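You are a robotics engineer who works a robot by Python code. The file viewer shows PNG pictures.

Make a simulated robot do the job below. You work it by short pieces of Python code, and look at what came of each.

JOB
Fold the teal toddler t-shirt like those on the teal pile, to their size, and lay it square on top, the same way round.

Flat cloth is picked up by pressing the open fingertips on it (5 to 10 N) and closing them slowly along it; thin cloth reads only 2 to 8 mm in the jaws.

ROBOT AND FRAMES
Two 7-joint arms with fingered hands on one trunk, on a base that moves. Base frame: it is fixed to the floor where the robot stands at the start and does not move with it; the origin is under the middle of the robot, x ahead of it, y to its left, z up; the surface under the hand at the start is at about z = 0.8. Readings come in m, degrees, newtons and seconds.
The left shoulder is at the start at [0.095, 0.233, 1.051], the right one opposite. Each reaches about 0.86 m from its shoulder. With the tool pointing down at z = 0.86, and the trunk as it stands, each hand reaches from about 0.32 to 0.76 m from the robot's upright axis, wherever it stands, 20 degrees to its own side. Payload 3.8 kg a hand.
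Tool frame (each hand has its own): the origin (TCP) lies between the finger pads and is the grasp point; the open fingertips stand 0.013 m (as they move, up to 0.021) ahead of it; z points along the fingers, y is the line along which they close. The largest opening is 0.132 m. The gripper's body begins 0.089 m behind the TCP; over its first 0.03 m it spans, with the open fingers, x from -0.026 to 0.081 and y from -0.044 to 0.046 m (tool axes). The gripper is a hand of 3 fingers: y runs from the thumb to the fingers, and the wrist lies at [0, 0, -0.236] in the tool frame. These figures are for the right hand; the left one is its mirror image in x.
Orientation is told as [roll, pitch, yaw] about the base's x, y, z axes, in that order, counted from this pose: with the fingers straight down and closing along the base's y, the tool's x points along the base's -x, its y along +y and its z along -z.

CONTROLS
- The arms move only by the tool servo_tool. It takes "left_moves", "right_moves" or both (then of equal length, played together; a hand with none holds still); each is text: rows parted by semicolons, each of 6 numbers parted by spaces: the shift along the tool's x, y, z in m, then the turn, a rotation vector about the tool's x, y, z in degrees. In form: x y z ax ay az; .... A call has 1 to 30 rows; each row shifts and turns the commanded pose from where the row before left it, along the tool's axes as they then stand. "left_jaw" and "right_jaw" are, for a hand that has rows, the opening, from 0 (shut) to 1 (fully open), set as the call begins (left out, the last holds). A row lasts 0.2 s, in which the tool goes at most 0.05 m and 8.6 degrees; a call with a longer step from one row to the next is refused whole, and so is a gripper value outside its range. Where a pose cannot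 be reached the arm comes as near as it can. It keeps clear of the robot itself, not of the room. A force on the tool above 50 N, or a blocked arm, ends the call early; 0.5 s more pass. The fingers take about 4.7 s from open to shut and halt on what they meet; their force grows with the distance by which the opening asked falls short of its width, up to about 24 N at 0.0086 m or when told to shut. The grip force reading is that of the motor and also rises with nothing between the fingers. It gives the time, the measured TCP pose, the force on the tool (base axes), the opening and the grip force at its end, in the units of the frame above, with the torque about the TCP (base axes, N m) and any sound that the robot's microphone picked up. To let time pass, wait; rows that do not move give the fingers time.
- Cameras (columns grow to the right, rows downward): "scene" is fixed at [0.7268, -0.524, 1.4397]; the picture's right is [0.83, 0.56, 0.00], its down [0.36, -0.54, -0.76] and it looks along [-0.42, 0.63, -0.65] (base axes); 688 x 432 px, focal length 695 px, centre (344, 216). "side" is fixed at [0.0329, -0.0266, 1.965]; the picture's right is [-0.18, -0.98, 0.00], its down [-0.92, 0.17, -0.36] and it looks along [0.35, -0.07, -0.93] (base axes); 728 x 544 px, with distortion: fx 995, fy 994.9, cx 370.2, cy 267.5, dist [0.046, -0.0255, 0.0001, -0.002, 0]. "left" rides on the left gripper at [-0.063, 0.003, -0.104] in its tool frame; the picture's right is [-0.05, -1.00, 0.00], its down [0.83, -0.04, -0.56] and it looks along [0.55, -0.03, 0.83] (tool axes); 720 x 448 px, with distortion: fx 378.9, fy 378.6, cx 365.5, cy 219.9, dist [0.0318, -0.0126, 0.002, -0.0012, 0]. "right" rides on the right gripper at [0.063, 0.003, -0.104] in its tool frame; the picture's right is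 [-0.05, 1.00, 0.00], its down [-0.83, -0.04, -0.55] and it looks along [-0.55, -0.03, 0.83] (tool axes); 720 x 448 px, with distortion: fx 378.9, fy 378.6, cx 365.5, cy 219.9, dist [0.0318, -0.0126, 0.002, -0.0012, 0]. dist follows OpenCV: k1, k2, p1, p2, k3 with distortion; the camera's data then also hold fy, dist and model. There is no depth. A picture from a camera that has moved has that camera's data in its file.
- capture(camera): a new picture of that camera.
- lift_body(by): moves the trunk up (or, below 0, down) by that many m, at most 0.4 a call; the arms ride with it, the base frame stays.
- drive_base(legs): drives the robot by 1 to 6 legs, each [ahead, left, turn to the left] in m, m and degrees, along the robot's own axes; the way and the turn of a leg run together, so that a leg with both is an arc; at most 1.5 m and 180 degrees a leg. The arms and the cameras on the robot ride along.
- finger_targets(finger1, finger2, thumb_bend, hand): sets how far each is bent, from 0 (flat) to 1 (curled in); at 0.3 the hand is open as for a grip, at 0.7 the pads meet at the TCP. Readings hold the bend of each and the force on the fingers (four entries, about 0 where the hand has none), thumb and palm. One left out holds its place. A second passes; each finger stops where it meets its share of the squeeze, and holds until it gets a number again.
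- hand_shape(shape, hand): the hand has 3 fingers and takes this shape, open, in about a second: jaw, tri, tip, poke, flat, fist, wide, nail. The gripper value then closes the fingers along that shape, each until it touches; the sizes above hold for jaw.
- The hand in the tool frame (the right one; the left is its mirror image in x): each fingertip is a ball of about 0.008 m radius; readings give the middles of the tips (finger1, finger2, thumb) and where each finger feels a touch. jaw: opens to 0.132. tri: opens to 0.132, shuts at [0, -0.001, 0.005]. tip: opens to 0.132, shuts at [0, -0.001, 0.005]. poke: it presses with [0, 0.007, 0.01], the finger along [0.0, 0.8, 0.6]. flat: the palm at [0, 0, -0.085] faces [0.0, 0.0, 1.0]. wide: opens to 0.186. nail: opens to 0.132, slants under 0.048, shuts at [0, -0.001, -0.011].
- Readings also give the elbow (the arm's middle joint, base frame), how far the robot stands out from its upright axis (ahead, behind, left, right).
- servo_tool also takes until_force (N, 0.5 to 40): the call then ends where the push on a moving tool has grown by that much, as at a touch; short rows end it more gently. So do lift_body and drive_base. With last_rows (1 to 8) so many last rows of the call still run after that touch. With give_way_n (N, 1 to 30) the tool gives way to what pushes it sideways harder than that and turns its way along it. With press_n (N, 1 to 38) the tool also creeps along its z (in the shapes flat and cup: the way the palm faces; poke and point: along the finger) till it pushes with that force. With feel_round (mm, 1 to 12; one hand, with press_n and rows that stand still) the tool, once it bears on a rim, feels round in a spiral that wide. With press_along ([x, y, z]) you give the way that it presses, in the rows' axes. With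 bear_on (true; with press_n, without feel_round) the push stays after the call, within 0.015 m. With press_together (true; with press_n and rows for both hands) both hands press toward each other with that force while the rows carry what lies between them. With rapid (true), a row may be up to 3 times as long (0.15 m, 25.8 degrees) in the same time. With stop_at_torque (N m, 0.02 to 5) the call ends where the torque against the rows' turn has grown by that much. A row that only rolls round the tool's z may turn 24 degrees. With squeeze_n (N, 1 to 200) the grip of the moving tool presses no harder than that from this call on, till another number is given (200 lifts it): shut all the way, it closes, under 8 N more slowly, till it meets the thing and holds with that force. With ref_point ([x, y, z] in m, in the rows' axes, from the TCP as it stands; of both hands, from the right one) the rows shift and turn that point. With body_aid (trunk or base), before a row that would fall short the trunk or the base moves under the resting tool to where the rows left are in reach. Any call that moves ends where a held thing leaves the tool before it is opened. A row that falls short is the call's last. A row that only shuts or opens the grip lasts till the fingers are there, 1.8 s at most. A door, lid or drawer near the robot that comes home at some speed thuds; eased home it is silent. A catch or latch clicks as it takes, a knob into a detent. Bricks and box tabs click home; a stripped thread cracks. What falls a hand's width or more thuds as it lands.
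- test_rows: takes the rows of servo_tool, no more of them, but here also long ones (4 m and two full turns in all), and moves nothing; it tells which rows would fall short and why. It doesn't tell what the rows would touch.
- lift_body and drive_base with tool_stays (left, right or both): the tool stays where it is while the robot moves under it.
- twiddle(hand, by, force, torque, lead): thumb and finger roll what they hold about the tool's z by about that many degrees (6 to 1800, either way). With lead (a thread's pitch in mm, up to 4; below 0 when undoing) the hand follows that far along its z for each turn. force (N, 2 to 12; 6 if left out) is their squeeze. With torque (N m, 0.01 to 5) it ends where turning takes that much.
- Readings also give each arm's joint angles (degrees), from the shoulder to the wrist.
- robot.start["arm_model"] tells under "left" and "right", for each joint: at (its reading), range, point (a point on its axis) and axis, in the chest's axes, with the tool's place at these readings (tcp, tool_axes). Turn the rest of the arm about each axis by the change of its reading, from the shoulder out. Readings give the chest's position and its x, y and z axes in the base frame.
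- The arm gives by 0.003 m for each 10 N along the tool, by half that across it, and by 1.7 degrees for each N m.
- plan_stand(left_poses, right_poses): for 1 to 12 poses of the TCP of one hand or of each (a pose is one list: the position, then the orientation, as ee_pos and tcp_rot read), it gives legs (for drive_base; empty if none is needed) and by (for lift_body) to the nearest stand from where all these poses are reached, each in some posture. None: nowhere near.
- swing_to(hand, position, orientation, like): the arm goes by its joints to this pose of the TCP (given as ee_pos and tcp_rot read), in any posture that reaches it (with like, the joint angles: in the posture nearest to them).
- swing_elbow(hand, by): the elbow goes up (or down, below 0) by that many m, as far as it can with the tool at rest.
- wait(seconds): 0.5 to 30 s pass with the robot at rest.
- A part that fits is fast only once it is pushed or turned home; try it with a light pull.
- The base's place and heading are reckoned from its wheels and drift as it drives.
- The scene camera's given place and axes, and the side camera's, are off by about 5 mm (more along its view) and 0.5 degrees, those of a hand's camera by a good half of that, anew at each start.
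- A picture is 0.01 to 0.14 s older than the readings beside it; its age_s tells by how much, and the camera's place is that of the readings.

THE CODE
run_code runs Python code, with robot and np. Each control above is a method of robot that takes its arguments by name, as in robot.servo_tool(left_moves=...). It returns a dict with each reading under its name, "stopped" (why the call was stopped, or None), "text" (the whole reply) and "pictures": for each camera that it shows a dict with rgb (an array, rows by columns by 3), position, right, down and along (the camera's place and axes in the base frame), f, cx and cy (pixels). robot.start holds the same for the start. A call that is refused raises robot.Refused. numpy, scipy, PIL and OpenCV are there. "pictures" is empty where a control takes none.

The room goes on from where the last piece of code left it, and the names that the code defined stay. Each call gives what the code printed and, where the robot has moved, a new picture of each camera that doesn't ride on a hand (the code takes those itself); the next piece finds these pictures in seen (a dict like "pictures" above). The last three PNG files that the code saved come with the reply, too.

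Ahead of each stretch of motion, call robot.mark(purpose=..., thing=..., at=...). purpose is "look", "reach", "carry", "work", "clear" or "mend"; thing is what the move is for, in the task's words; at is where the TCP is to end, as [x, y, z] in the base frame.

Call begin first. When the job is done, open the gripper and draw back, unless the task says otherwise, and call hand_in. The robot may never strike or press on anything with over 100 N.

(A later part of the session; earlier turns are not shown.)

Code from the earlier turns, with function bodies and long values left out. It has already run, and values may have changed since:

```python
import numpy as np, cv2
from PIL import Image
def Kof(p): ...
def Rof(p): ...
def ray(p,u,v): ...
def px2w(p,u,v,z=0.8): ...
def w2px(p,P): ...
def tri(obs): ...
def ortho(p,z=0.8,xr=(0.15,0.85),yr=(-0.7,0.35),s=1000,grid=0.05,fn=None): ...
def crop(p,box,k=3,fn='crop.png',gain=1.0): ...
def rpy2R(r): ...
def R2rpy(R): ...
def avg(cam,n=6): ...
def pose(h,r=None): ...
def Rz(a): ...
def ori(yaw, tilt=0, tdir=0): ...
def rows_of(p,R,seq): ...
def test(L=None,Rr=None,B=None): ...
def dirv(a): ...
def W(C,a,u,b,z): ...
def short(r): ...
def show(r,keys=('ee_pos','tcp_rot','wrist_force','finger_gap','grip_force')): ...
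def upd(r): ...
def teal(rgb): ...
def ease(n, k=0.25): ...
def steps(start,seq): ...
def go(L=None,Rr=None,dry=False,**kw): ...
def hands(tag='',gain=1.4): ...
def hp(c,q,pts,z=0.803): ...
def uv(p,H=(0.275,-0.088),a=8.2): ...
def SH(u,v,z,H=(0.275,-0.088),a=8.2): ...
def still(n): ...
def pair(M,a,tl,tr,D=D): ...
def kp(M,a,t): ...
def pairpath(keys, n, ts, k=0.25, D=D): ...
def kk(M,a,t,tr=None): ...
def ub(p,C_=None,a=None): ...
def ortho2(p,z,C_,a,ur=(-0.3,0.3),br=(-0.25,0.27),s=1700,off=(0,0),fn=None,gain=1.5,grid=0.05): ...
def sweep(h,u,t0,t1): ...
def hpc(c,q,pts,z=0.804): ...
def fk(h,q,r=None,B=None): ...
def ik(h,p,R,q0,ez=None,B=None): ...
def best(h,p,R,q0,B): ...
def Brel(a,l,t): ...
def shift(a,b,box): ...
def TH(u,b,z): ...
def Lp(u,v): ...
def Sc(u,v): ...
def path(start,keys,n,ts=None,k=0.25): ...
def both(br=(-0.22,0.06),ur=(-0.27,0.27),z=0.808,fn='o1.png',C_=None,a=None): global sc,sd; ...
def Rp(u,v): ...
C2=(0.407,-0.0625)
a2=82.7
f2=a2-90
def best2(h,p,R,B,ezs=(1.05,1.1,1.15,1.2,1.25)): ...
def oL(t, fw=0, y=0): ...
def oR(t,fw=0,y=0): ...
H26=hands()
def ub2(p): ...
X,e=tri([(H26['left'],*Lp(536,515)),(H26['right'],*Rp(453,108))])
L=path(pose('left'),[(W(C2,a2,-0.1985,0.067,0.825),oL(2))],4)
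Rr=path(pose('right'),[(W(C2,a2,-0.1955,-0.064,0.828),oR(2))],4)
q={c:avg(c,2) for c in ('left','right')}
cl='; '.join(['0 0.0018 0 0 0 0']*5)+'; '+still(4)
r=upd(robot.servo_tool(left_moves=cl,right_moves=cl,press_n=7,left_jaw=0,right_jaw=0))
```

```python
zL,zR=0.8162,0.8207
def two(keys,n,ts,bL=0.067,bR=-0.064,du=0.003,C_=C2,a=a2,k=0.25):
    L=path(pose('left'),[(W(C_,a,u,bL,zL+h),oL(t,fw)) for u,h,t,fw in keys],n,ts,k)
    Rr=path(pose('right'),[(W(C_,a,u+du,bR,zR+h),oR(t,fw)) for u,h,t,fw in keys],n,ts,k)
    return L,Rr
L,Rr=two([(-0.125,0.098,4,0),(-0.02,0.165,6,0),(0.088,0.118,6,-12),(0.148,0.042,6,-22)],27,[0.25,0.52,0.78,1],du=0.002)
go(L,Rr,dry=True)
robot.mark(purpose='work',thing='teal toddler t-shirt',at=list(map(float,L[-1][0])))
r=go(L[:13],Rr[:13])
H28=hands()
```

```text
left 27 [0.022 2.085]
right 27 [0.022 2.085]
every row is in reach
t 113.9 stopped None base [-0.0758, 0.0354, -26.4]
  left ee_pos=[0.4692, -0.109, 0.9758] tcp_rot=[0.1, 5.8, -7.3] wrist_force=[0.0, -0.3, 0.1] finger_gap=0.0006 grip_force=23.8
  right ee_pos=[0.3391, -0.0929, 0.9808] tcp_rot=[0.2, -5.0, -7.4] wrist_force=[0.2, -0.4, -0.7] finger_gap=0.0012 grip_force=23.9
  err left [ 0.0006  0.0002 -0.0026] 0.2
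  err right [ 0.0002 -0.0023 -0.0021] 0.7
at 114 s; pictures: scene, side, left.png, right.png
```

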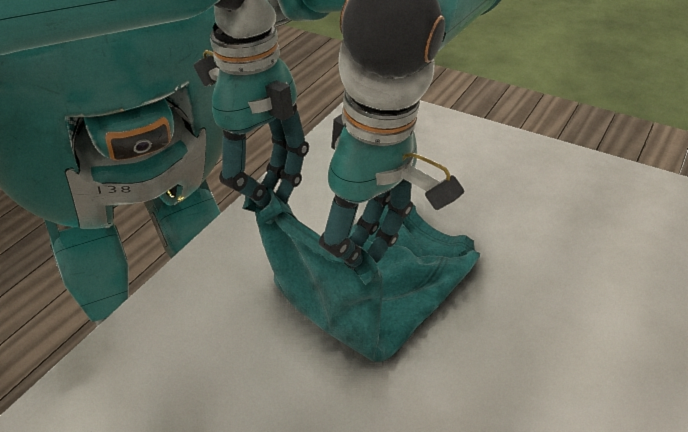

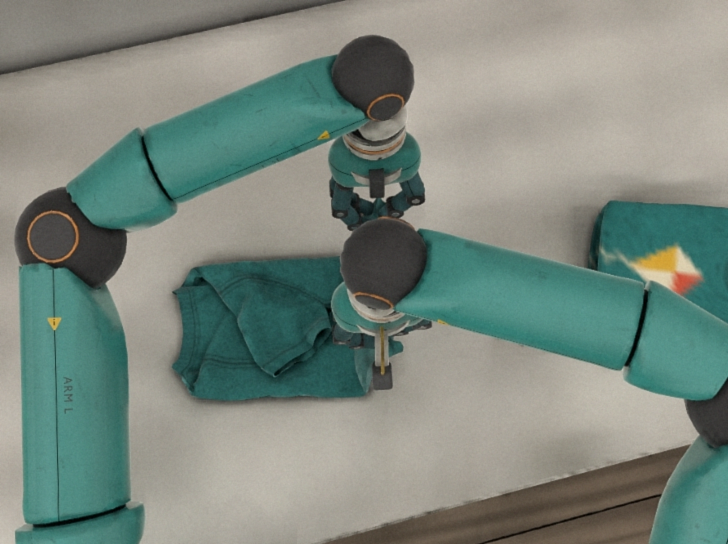

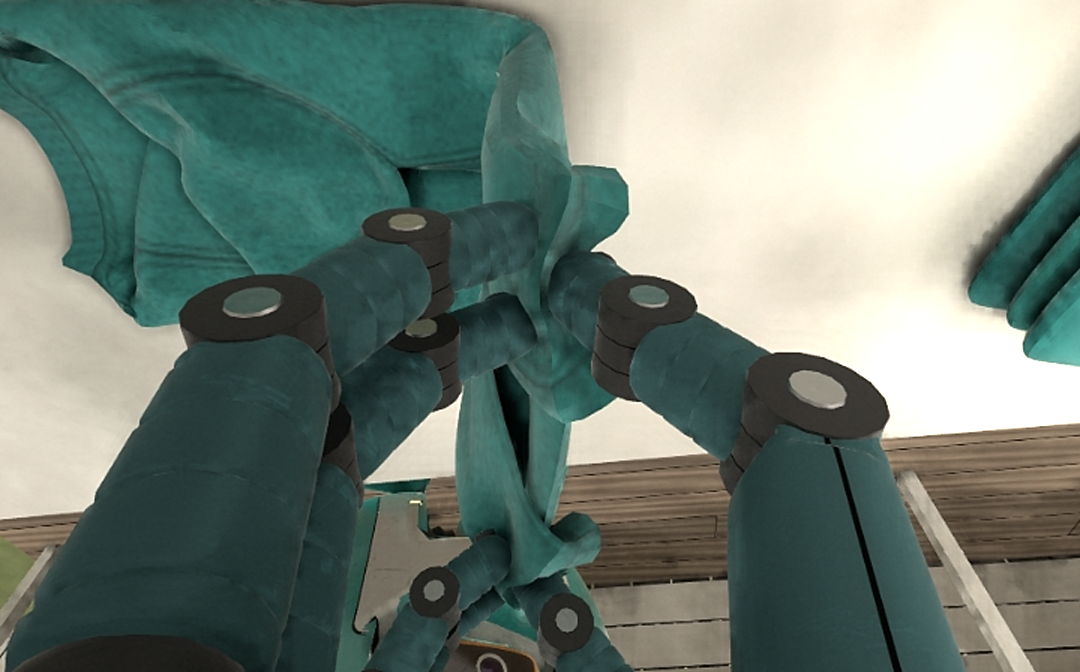

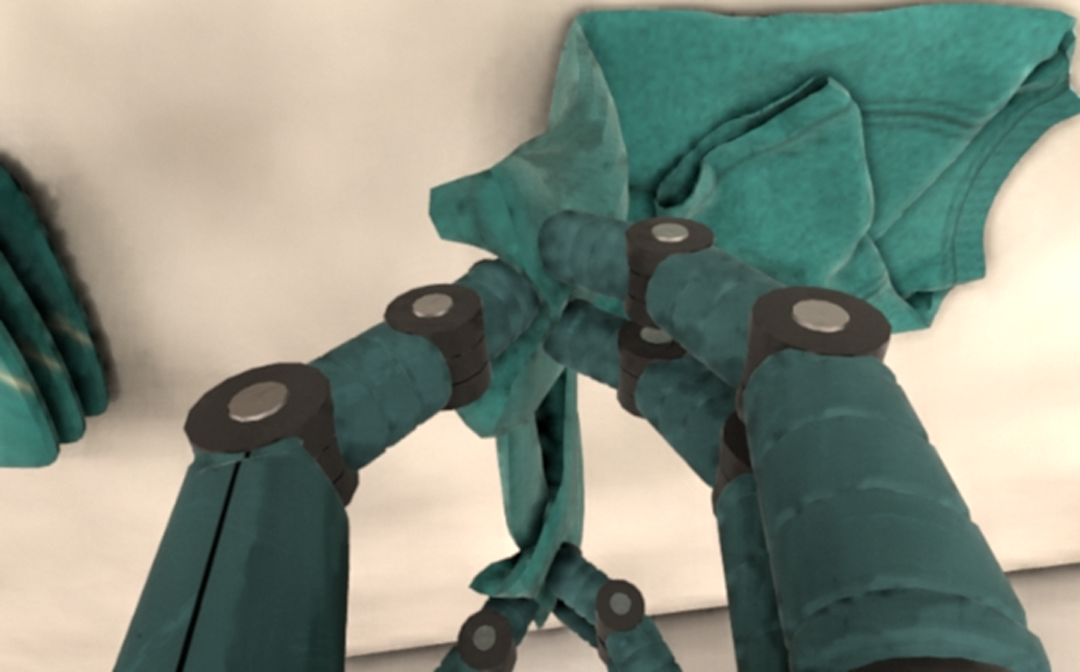

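```python
sc=avg('scene',6); crop(sc,(210,170,500,380),4,'c1.png',1.8)
print([ub2(px2w(H28['right'],*Rp(*p_),0.812)) for p_ in [(1080,95),(985,278),(1072,15),(930,327),(580,14)]])
print([ub2(px2w(H28['left'],*Lp(*p_),0.807)) for p_ in [(65,262),(140,325),(535,22)]])
```

```text
[array([ 0.202 , -0.0422]), array([0.2015, 0.0565]), array([ 0.1818, -0.0754]), array([0.1838, 0.0906]), array([-0.0221, -0.0875])]
[array([ 0.2194, -0.0512]), array([ 0.1962, -0.0958]), array([-0.0347,  0.0846])]
at 114 s; pictures: c1.png
```

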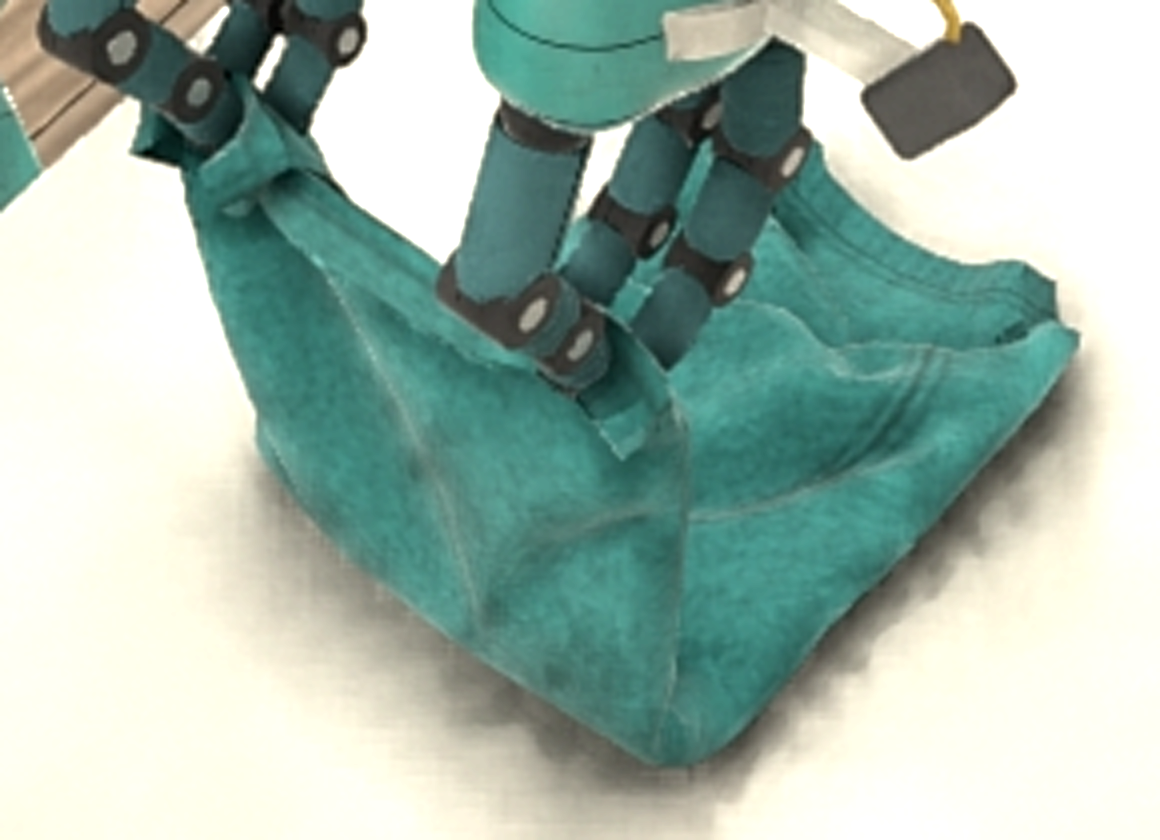

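```python
L,Rr=two([(0.02,0.158,6,-4),(0.092,0.115,6,-12),(0.148,0.042,6,-22)],16,[0.28,0.62,1],du=0.002)
go(L,Rr,dry=True)
r=go(L,Rr); print(r['right_joint angles'])
H29=hands(); both(br=(-0.13,0.13),C_=C2,a=a2,z=0.812)
```

```text
left 16 [0.02  2.001]
right 16 [0.02  2.001]
every row is in reach
t 117.9 stopped None base [-0.0758, 0.0355, -26.4]
  left ee_pos=[0.4922, 0.0758, 0.8575] tcp_rot=[-22.4, 5.4, -9.6] wrist_force=[-1.2, 0.4, 1.0] finger_gap=0.0004 grip_force=23.6
  right ee_pos=[0.3629, 0.0955, 0.8623] tcp_rot=[-22.2, -5.9, -5.0] wrist_force=[0.6, -0.5, -0.3] finger_gap=0.0008 grip_force=23.9
  err left [-0.0001  0.     -0.0007] 0.3
  err right [ 0.0003  0.0011 -0.0004] 0.4
[150.1, -17.1, -93.7, 43.8, -69.9, 97.1, 157.4]
at 118 s; pictures: scene, side, left.png, right.png, o1.png
```

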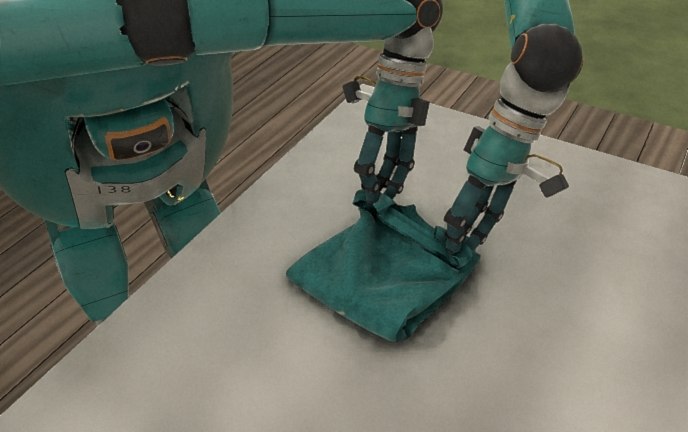

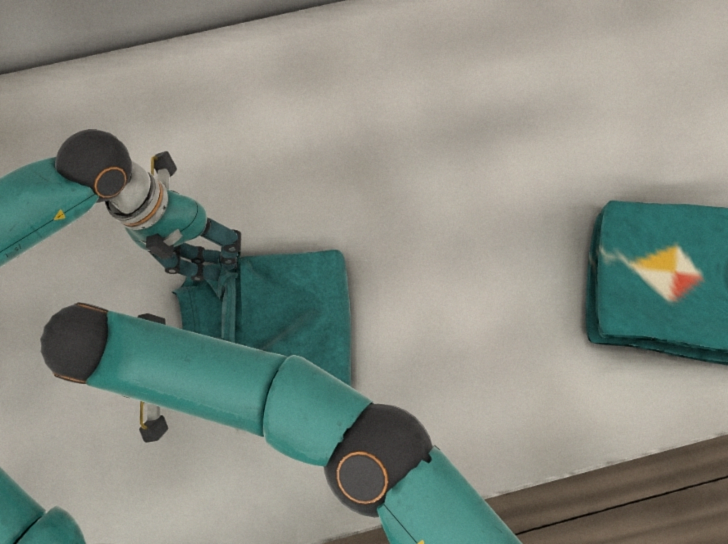

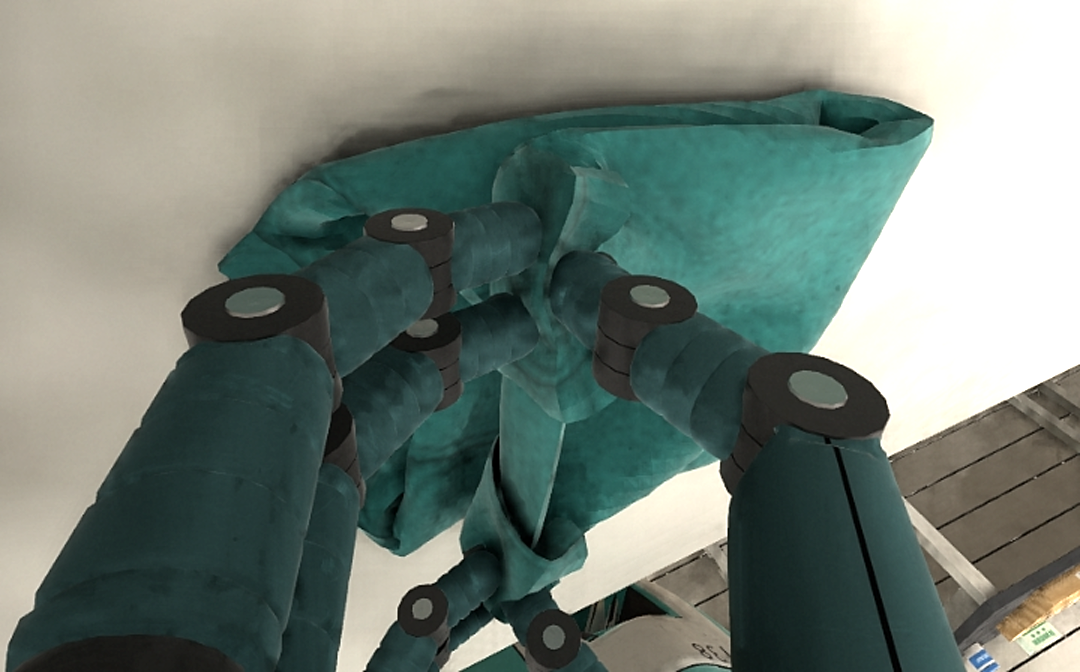

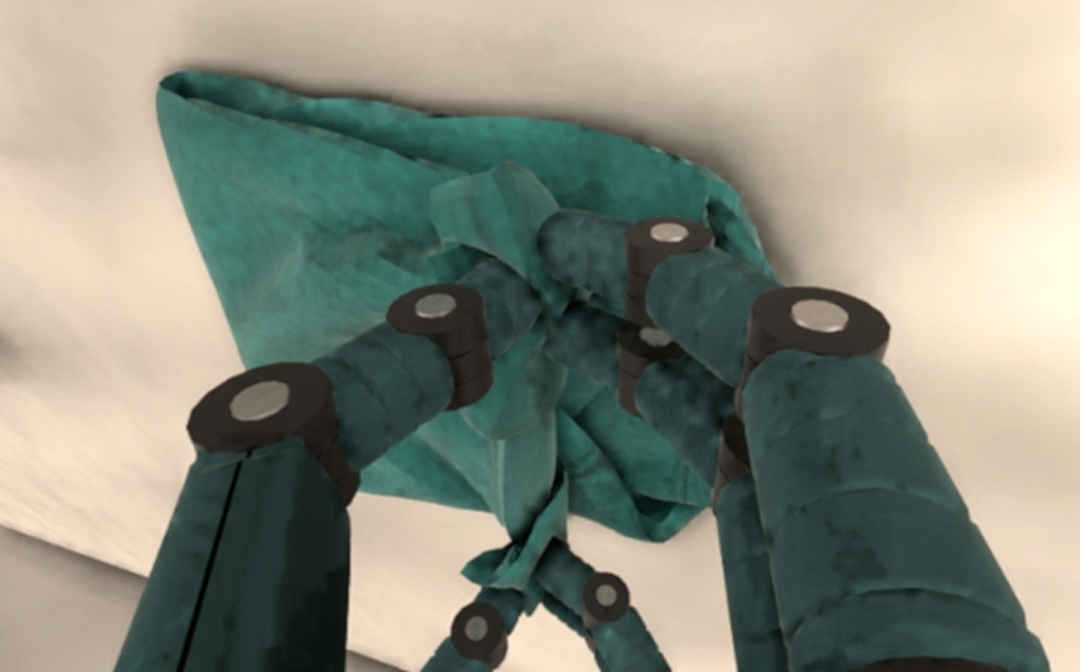

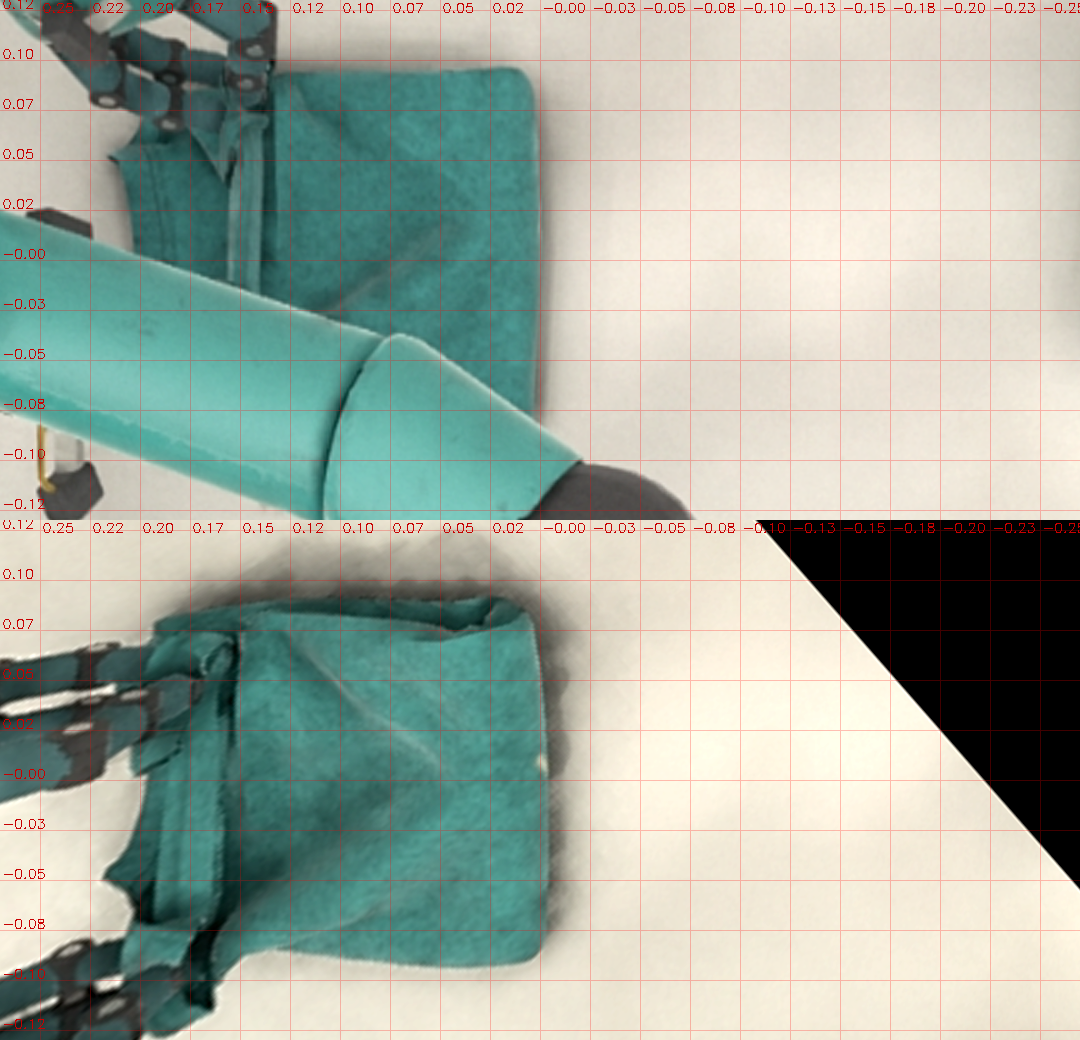

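```python
L,Rr=two([(0.157,0.034,6,-17),(0.19,0.036,6,-5),(0.17,0.085,5,0)],12,[0.38,0.72,1],du=0.002,k=0.1)
go(L,Rr,dry=True)
robot.mark(purpose='clear',thing='teal toddler t-shirt',at=list(map(float,L[-1][0])))
r=go(L,Rr,left_jaw=0.26,right_jaw=0.26)
L,Rr=two([(0.07,0.09,4,3),(-0.006,0.062,3,6)],10,[0.55,1],bL=0.062,bR=-0.062,du=0.0)
go(L,Rr,dry=True)
robot.mark(purpose='reach',thing='teal toddler t-shirt',at=list(map(float,W(C2,a2,-0.006,0.062,0.82))))
r=go(L,Rr)
H30=hands(); both(br=(-0.13,0.13),ur=(-0.1,0.3),C_=C2,a=a2,z=0.812)
```

```text
left 12 [0.022 3.17 ]
right 12 [0.022 3.17 ]
every row is in reach
t 121.0 stopped None base [-0.0758, 0.0355, -26.4]
  left ee_pos=[0.4956, 0.097, 0.9008] tcp_rot=[0.2, 5.3, -7.2] wrist_force=[0.3, -0.4, 0.0] finger_gap=0.0352 grip_force=0.0
  right ee_pos=[0.3656, 0.1157, 0.9055] tcp_rot=[-0.2, -5.0, -7.0] wrist_force=[-0.2, -0.2, -0.6] finger_gap=0.0342 grip_force=0.1
  err left [ 0.0005 -0.0006 -0.0004] 0.4
  err right [ 0.0002 -0.0005 -0.0002] 0.3
left 10 [0.022 0.857]
right 10 [0.023 0.857]
every row is in reach
t 123.6 stopped None base [-0.0758, 0.0355, -26.4]
  left ee_pos=[0.4669, -0.0764, 0.878] tcp_rot=[5.7, 2.9, -7.1] wrist_force=[0.1, -0.2, 0.0] finger_gap=0.0352 grip_force=0.0
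  right ee_pos=[0.3439, -0.0605, 0.882] tcp_rot=[6.1, -3.1, -7.8] wrist_force=[0.2, 0.2, -0.1] finger_gap=0.0342 grip_force=0.1
  err left [-0.0008 -0.0001 -0.0002] 0.3
  err right [-0.0008  0.0001 -0.0007] 0.2
at 124 s; pictures: scene, side, left.png, right.png, o1.png
```

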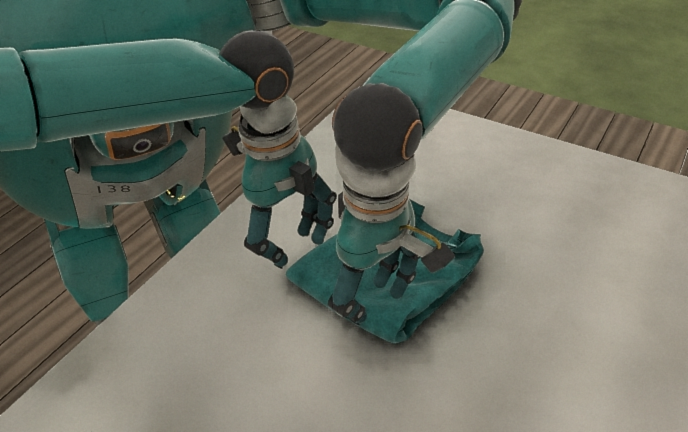

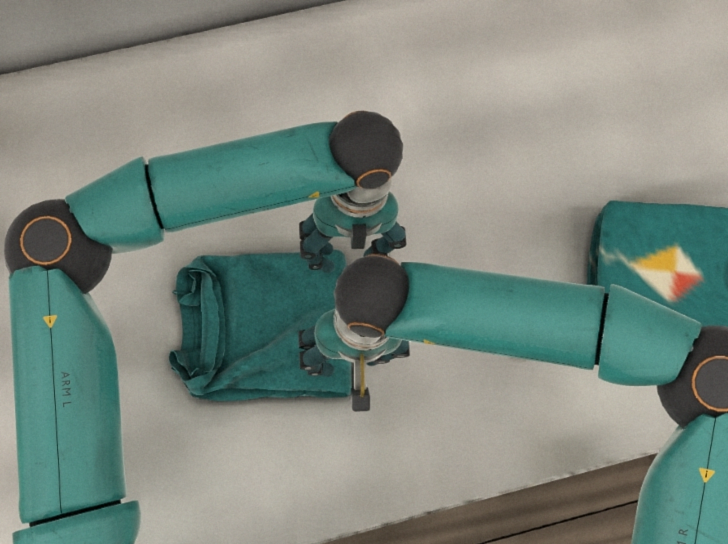

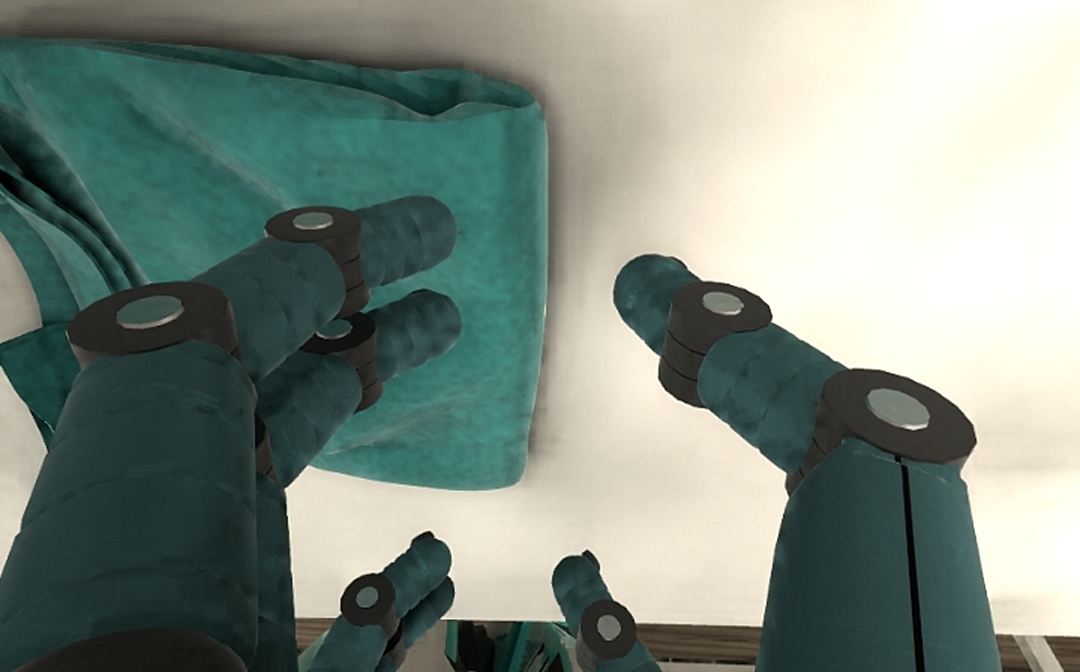

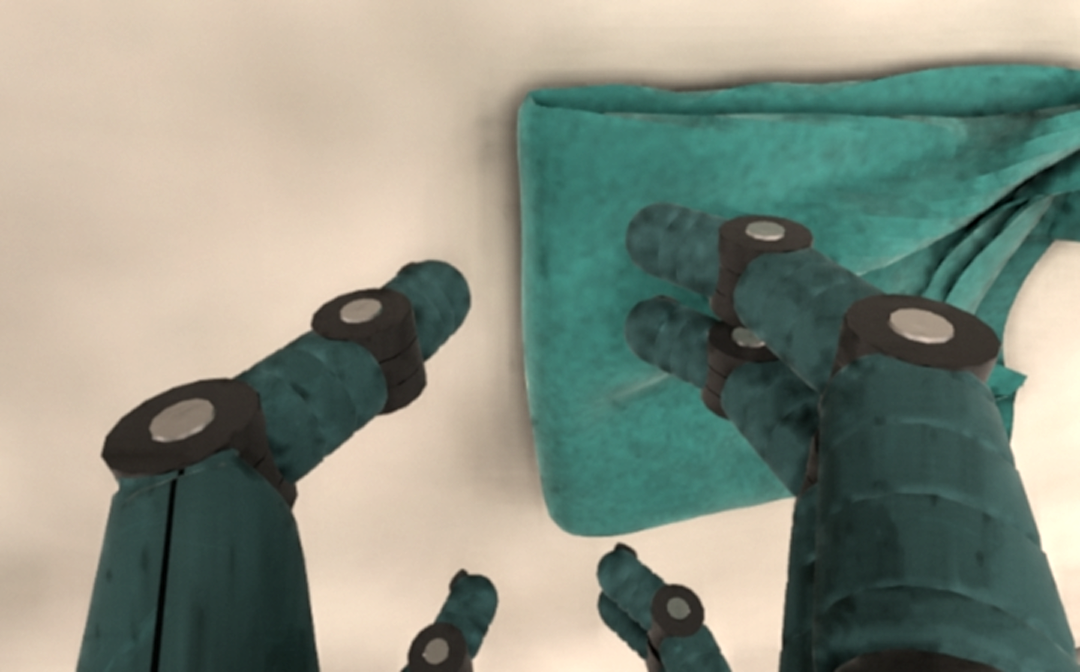

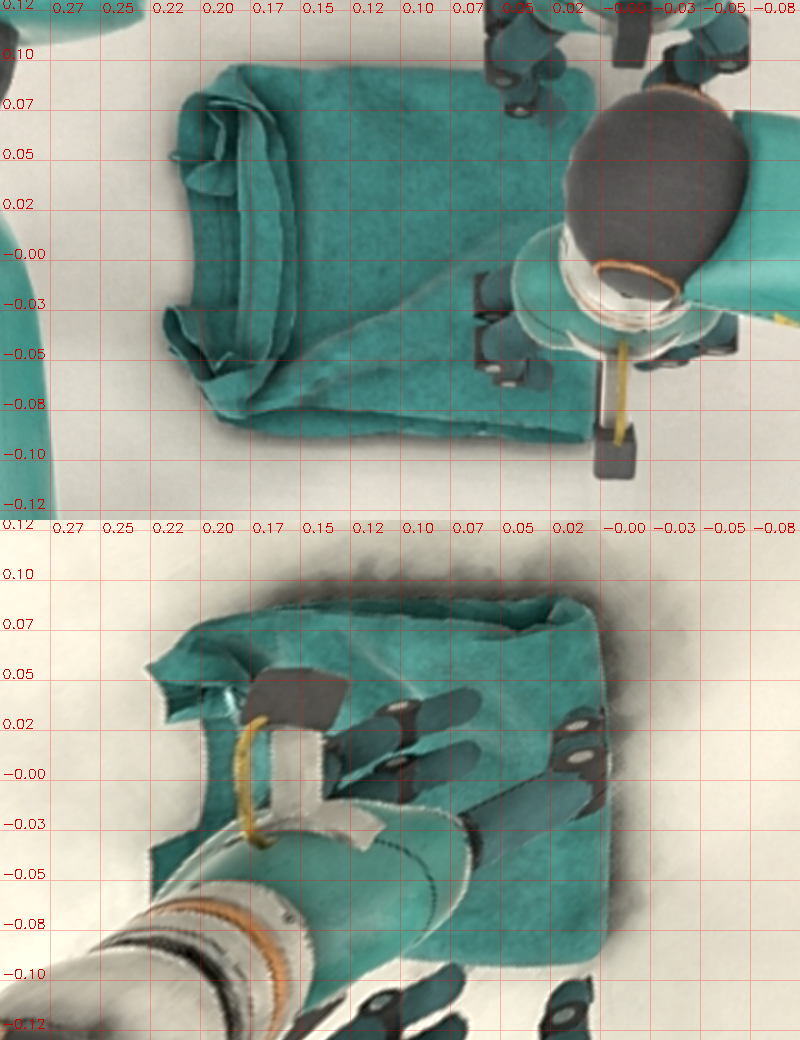

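```python
print('L',[ub2(px2w(H30['left'],*Lp(*p_),0.815)) for p_ in [(540,100),(548,160),(548,260),(524,480),(440,120),(440,68)]],ub2(pose('left')[0]))
print('R',[ub2(px2w(H30['right'],*Rp(*p_),0.82)) for p_ in [(520,102),(518,160),(522,260),(548,515),(640,85),(640,114)]],ub2(pose('right')[0]))
X,e=tri([(H30['left'],*Lp(540,100)),(H30['right'],*Rp(552,520))]); print(ub2(X),X[2],e)
X,e=tri([(H30['left'],*Lp(520,484)),(H30['right'],*Rp(523,100))]); print(ub2(X),X[2],e)
```

```text
L [array([0.0008, 0.0843]), array([-0.0025,  0.0673]), array([-0.0046,  0.0332]), array([-0.001 , -0.0829]), array([0.0295, 0.0764]), array([0.0287, 0.0905])] [-0.0062  0.0612]
R [array([-0.0055, -0.0876]), array([-0.0075, -0.0716]), array([-0.0091, -0.0385]), array([-0.0082,  0.0987]), array([ 0.0278, -0.0893]), array([ 0.0281, -0.0815])] [-0.006  -0.0628]
[-0.0037  0.0885] 0.8302772632421318 [np.float64(0.0033), np.float64(0.0033)]
[-0.0018 -0.0866] 0.8145652730871284 [np.float64(0.0026), np.float64(0.0026)]
at 124 s; pictures: none, as the robot has not moved
```

```python
L=path(pose('left'),[(W(C2,a2,-0.0045,0.060,zL+0.011),oL(2,6))],5); Rr=path(pose('right'),[(W(C2,a2,-0.0095,-0.062,zR+0.011),oR(2,6))],5)
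r=go(L,Rr)
r=upd(robot.servo_tool(left_moves=still(7),right_moves=still(7),press_n=7)); show(r)
print(r['left_moment'],r['right_moment'])
H31=hands()
```

```text
t 125.2 stopped None base [-0.0758, 0.0355, -26.4]
  left ee_pos=[0.4664, -0.0738, 0.8277] tcp_rot=[6.0, 1.9, -7.2] wrist_force=[0.2, 0.0, 0.2] finger_gap=0.0352 grip_force=0.0
  right ee_pos=[0.3449, -0.0641, 0.8316] tcp_rot=[6.2, -1.8, -7.5] wrist_force=[-0.1, -0.1, -0.7] finger_gap=0.0342 grip_force=0.0
  err left [0.0005 0.0008 0.0005] 0.1
  err right [ 0.0006 -0.0001 -0.0001] 0.3
t 127.1 stopped None base [-0.0758, 0.0355, -26.4]
  left ee_pos=[0.4663, -0.0732, 0.8183] tcp_rot=[6.2, 1.7, -7.2] wrist_force=[0.0, -0.6, 6.6] finger_gap=0.034 grip_force=0.1
  right ee_pos=[0.3456, -0.0618, 0.8213] tcp_rot=[6.5, -2.1, -7.5] wrist_force=[0.1, -0.7, 5.5] finger_gap=0.034 grip_force=0.1
[0.18, 0.01, 0.01] [0.16, -0.08, 0.0]
at 127 s; pictures: scene, side, left.png, right.png
```

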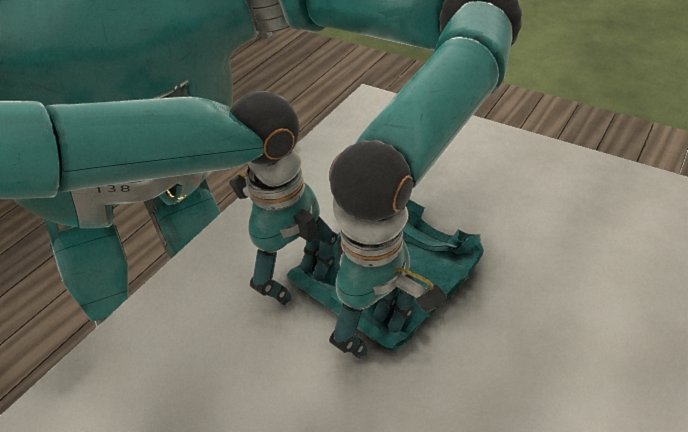

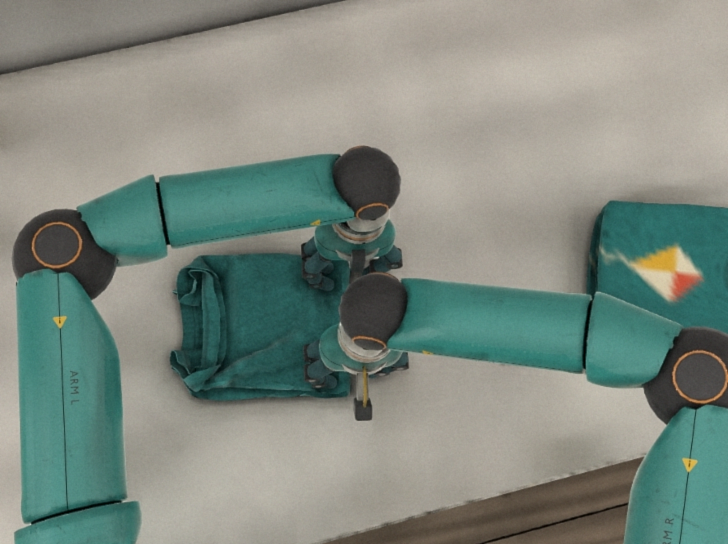

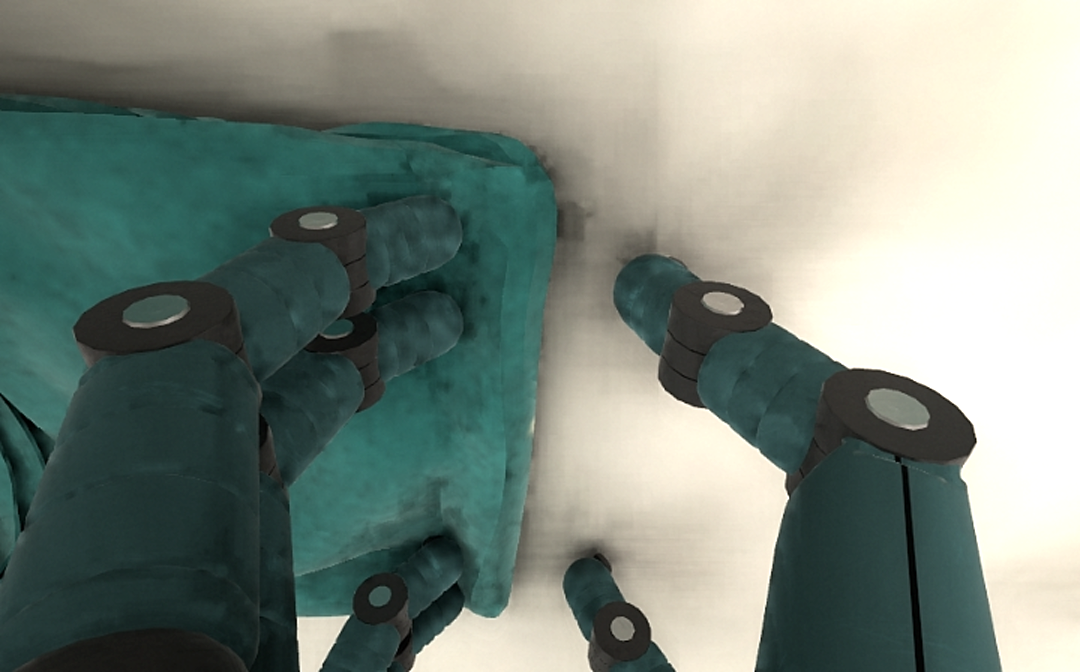

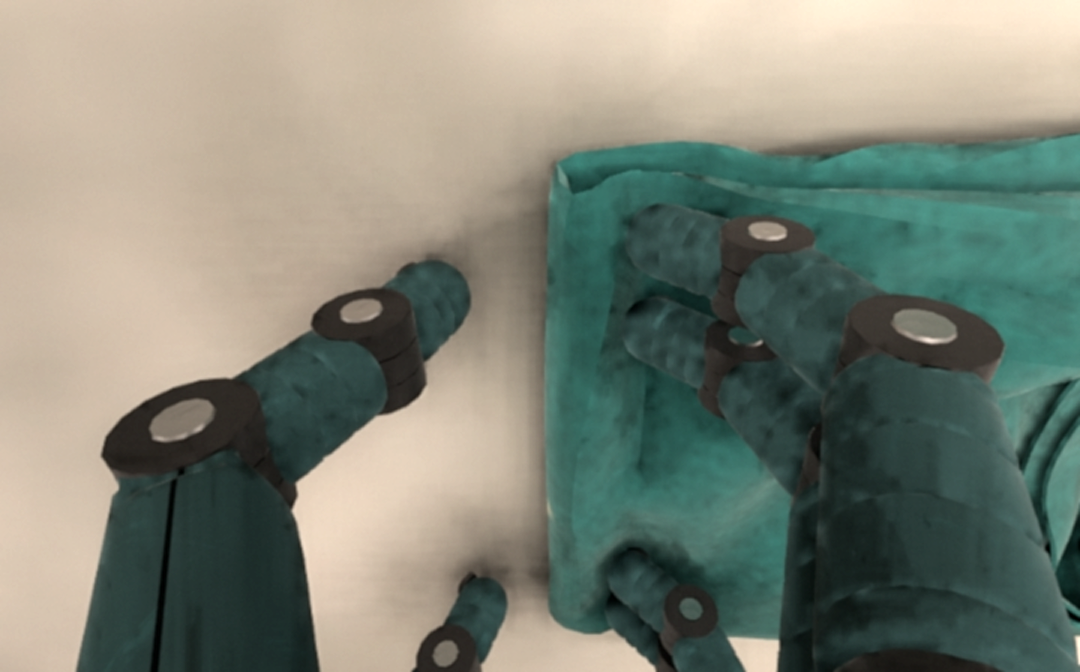

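```python
robot.mark(purpose='carry',thing='teal toddler t-shirt',at=list(map(float,pose('left')[0])))
cl='; '.join(['0 0.002 0 0 0 0']*6)+'; '+still(4)
r=upd(robot.servo_tool(left_moves=cl,right_moves=cl,press_n=7,left_jaw=0,right_jaw=0)); show(r)
print(r['left_fingertips'],r['right_fingertips'],ub2(pose('left')[0]),ub2(pose('right')[0]))
H32=hands()
```

```text
t 129.6 stopped None base [-0.0758, 0.0355, -26.4]
  left ee_pos=[0.467, -0.0608, 0.8197] tcp_rot=[6.1, 1.8, -7.2] wrist_force=[-0.1, 1.1, 5.3] finger_gap=0.0 grip_force=23.7
  right ee_pos=[0.3472, -0.0498, 0.8222] tcp_rot=[6.3, -2.1, -7.4] wrist_force=[0.4, -0.2, 5.7] finger_gap=0.0002 grip_force=24.1
[[-0.0116, 0.0081, 0.0036], [0.0115, 0.0082, 0.0051], [-0.0005, -0.0062, 0.004]] [[0.0119, 0.0061, 0.0037], [-0.0124, 0.0078, 0.0042], [0.0001, -0.0061, 0.0033]] [0.0093 0.0593] [ 0.005  -0.0609]
at 131 s; pictures: scene, side, left.png, right.png
```

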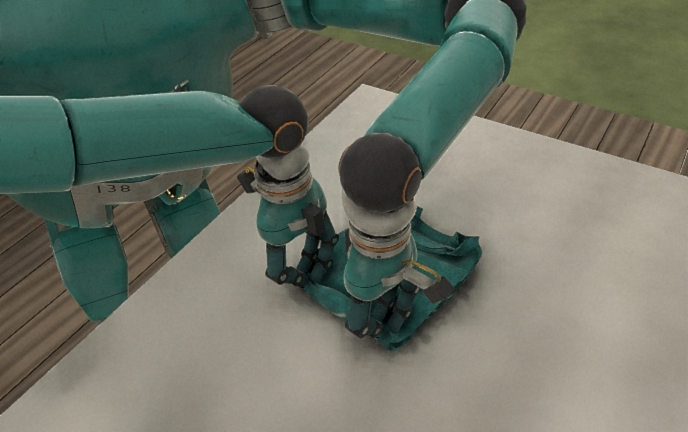

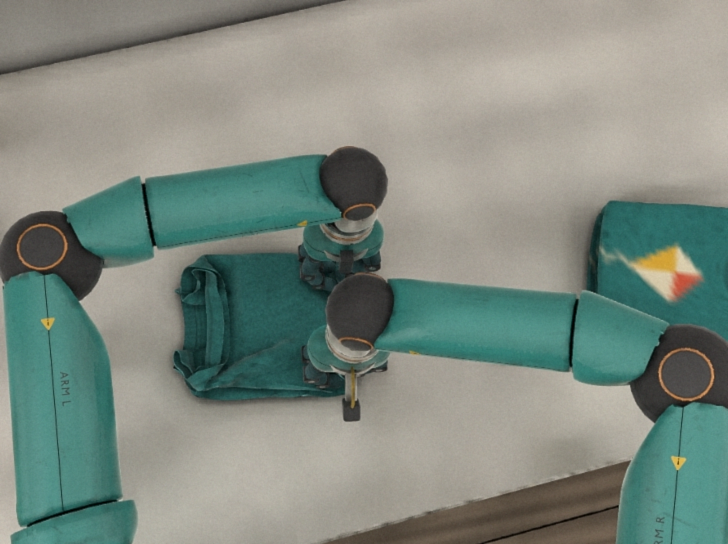

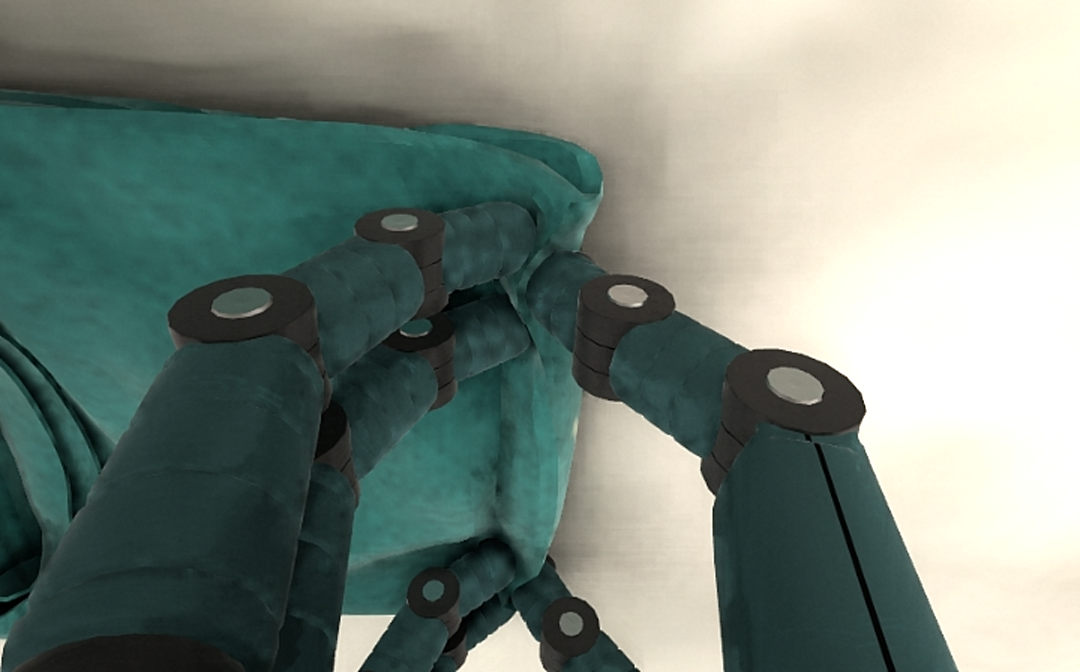

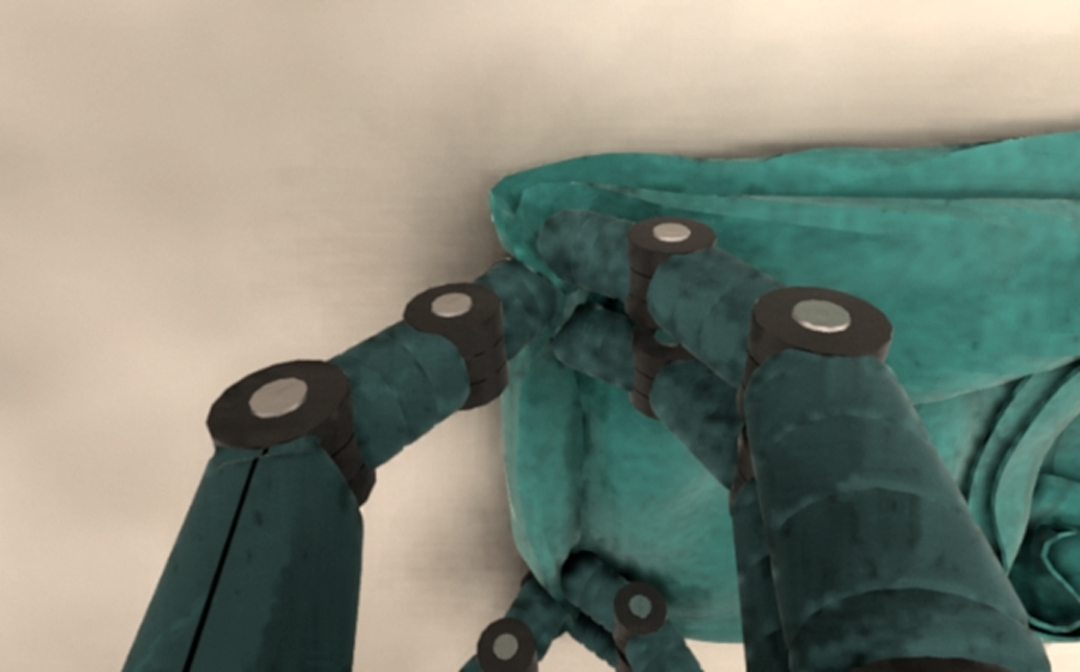

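```python
def two4(keys,n,ts,k=0.25): return two(keys,n,ts,bL=0.0593,bR=-0.0609,du=-0.004,k=k)
L,Rr=two4([(0.012,0.085,4,6)],9,[1])
r=go(L,Rr); print(r['left_fingertips'],r['right_fingertips'])
H33=hands(); sc=avg('scene',4); crop(sc,(220,150,510,370),4,'c1.png',1.8);
```

```text
t 133.8 stopped None base [-0.0758, 0.0355, -26.4]
  left ee_pos=[0.4682, -0.0586, 0.899] tcp_rot=[6.1, 4.0, -6.7] wrist_force=[0.0, -0.1, -0.2] finger_gap=0.0 grip_force=24.0
  right ee_pos=[0.348, -0.0472, 0.9038] tcp_rot=[5.7, -3.8, -8.0] wrist_force=[0.1, -0.4, -0.4] finger_gap=0.0 grip_force=24.3
  err left [ 0.0009 -0.0005 -0.0022] 0.2
  err right [ 0.0004 -0.0004 -0.0019] 0.5
[[-0.0119, 0.0074, 0.0037], [0.0115, 0.0082, 0.0051], [0.0002, -0.0047, 0.0038]] [[0.0119, 0.0061, 0.0037], [-0.0114, 0.0072, 0.0036], [0.0001, -0.0061, 0.0033]]
at 135 s; pictures: scene, side, left.png, right.png, c1.png
```

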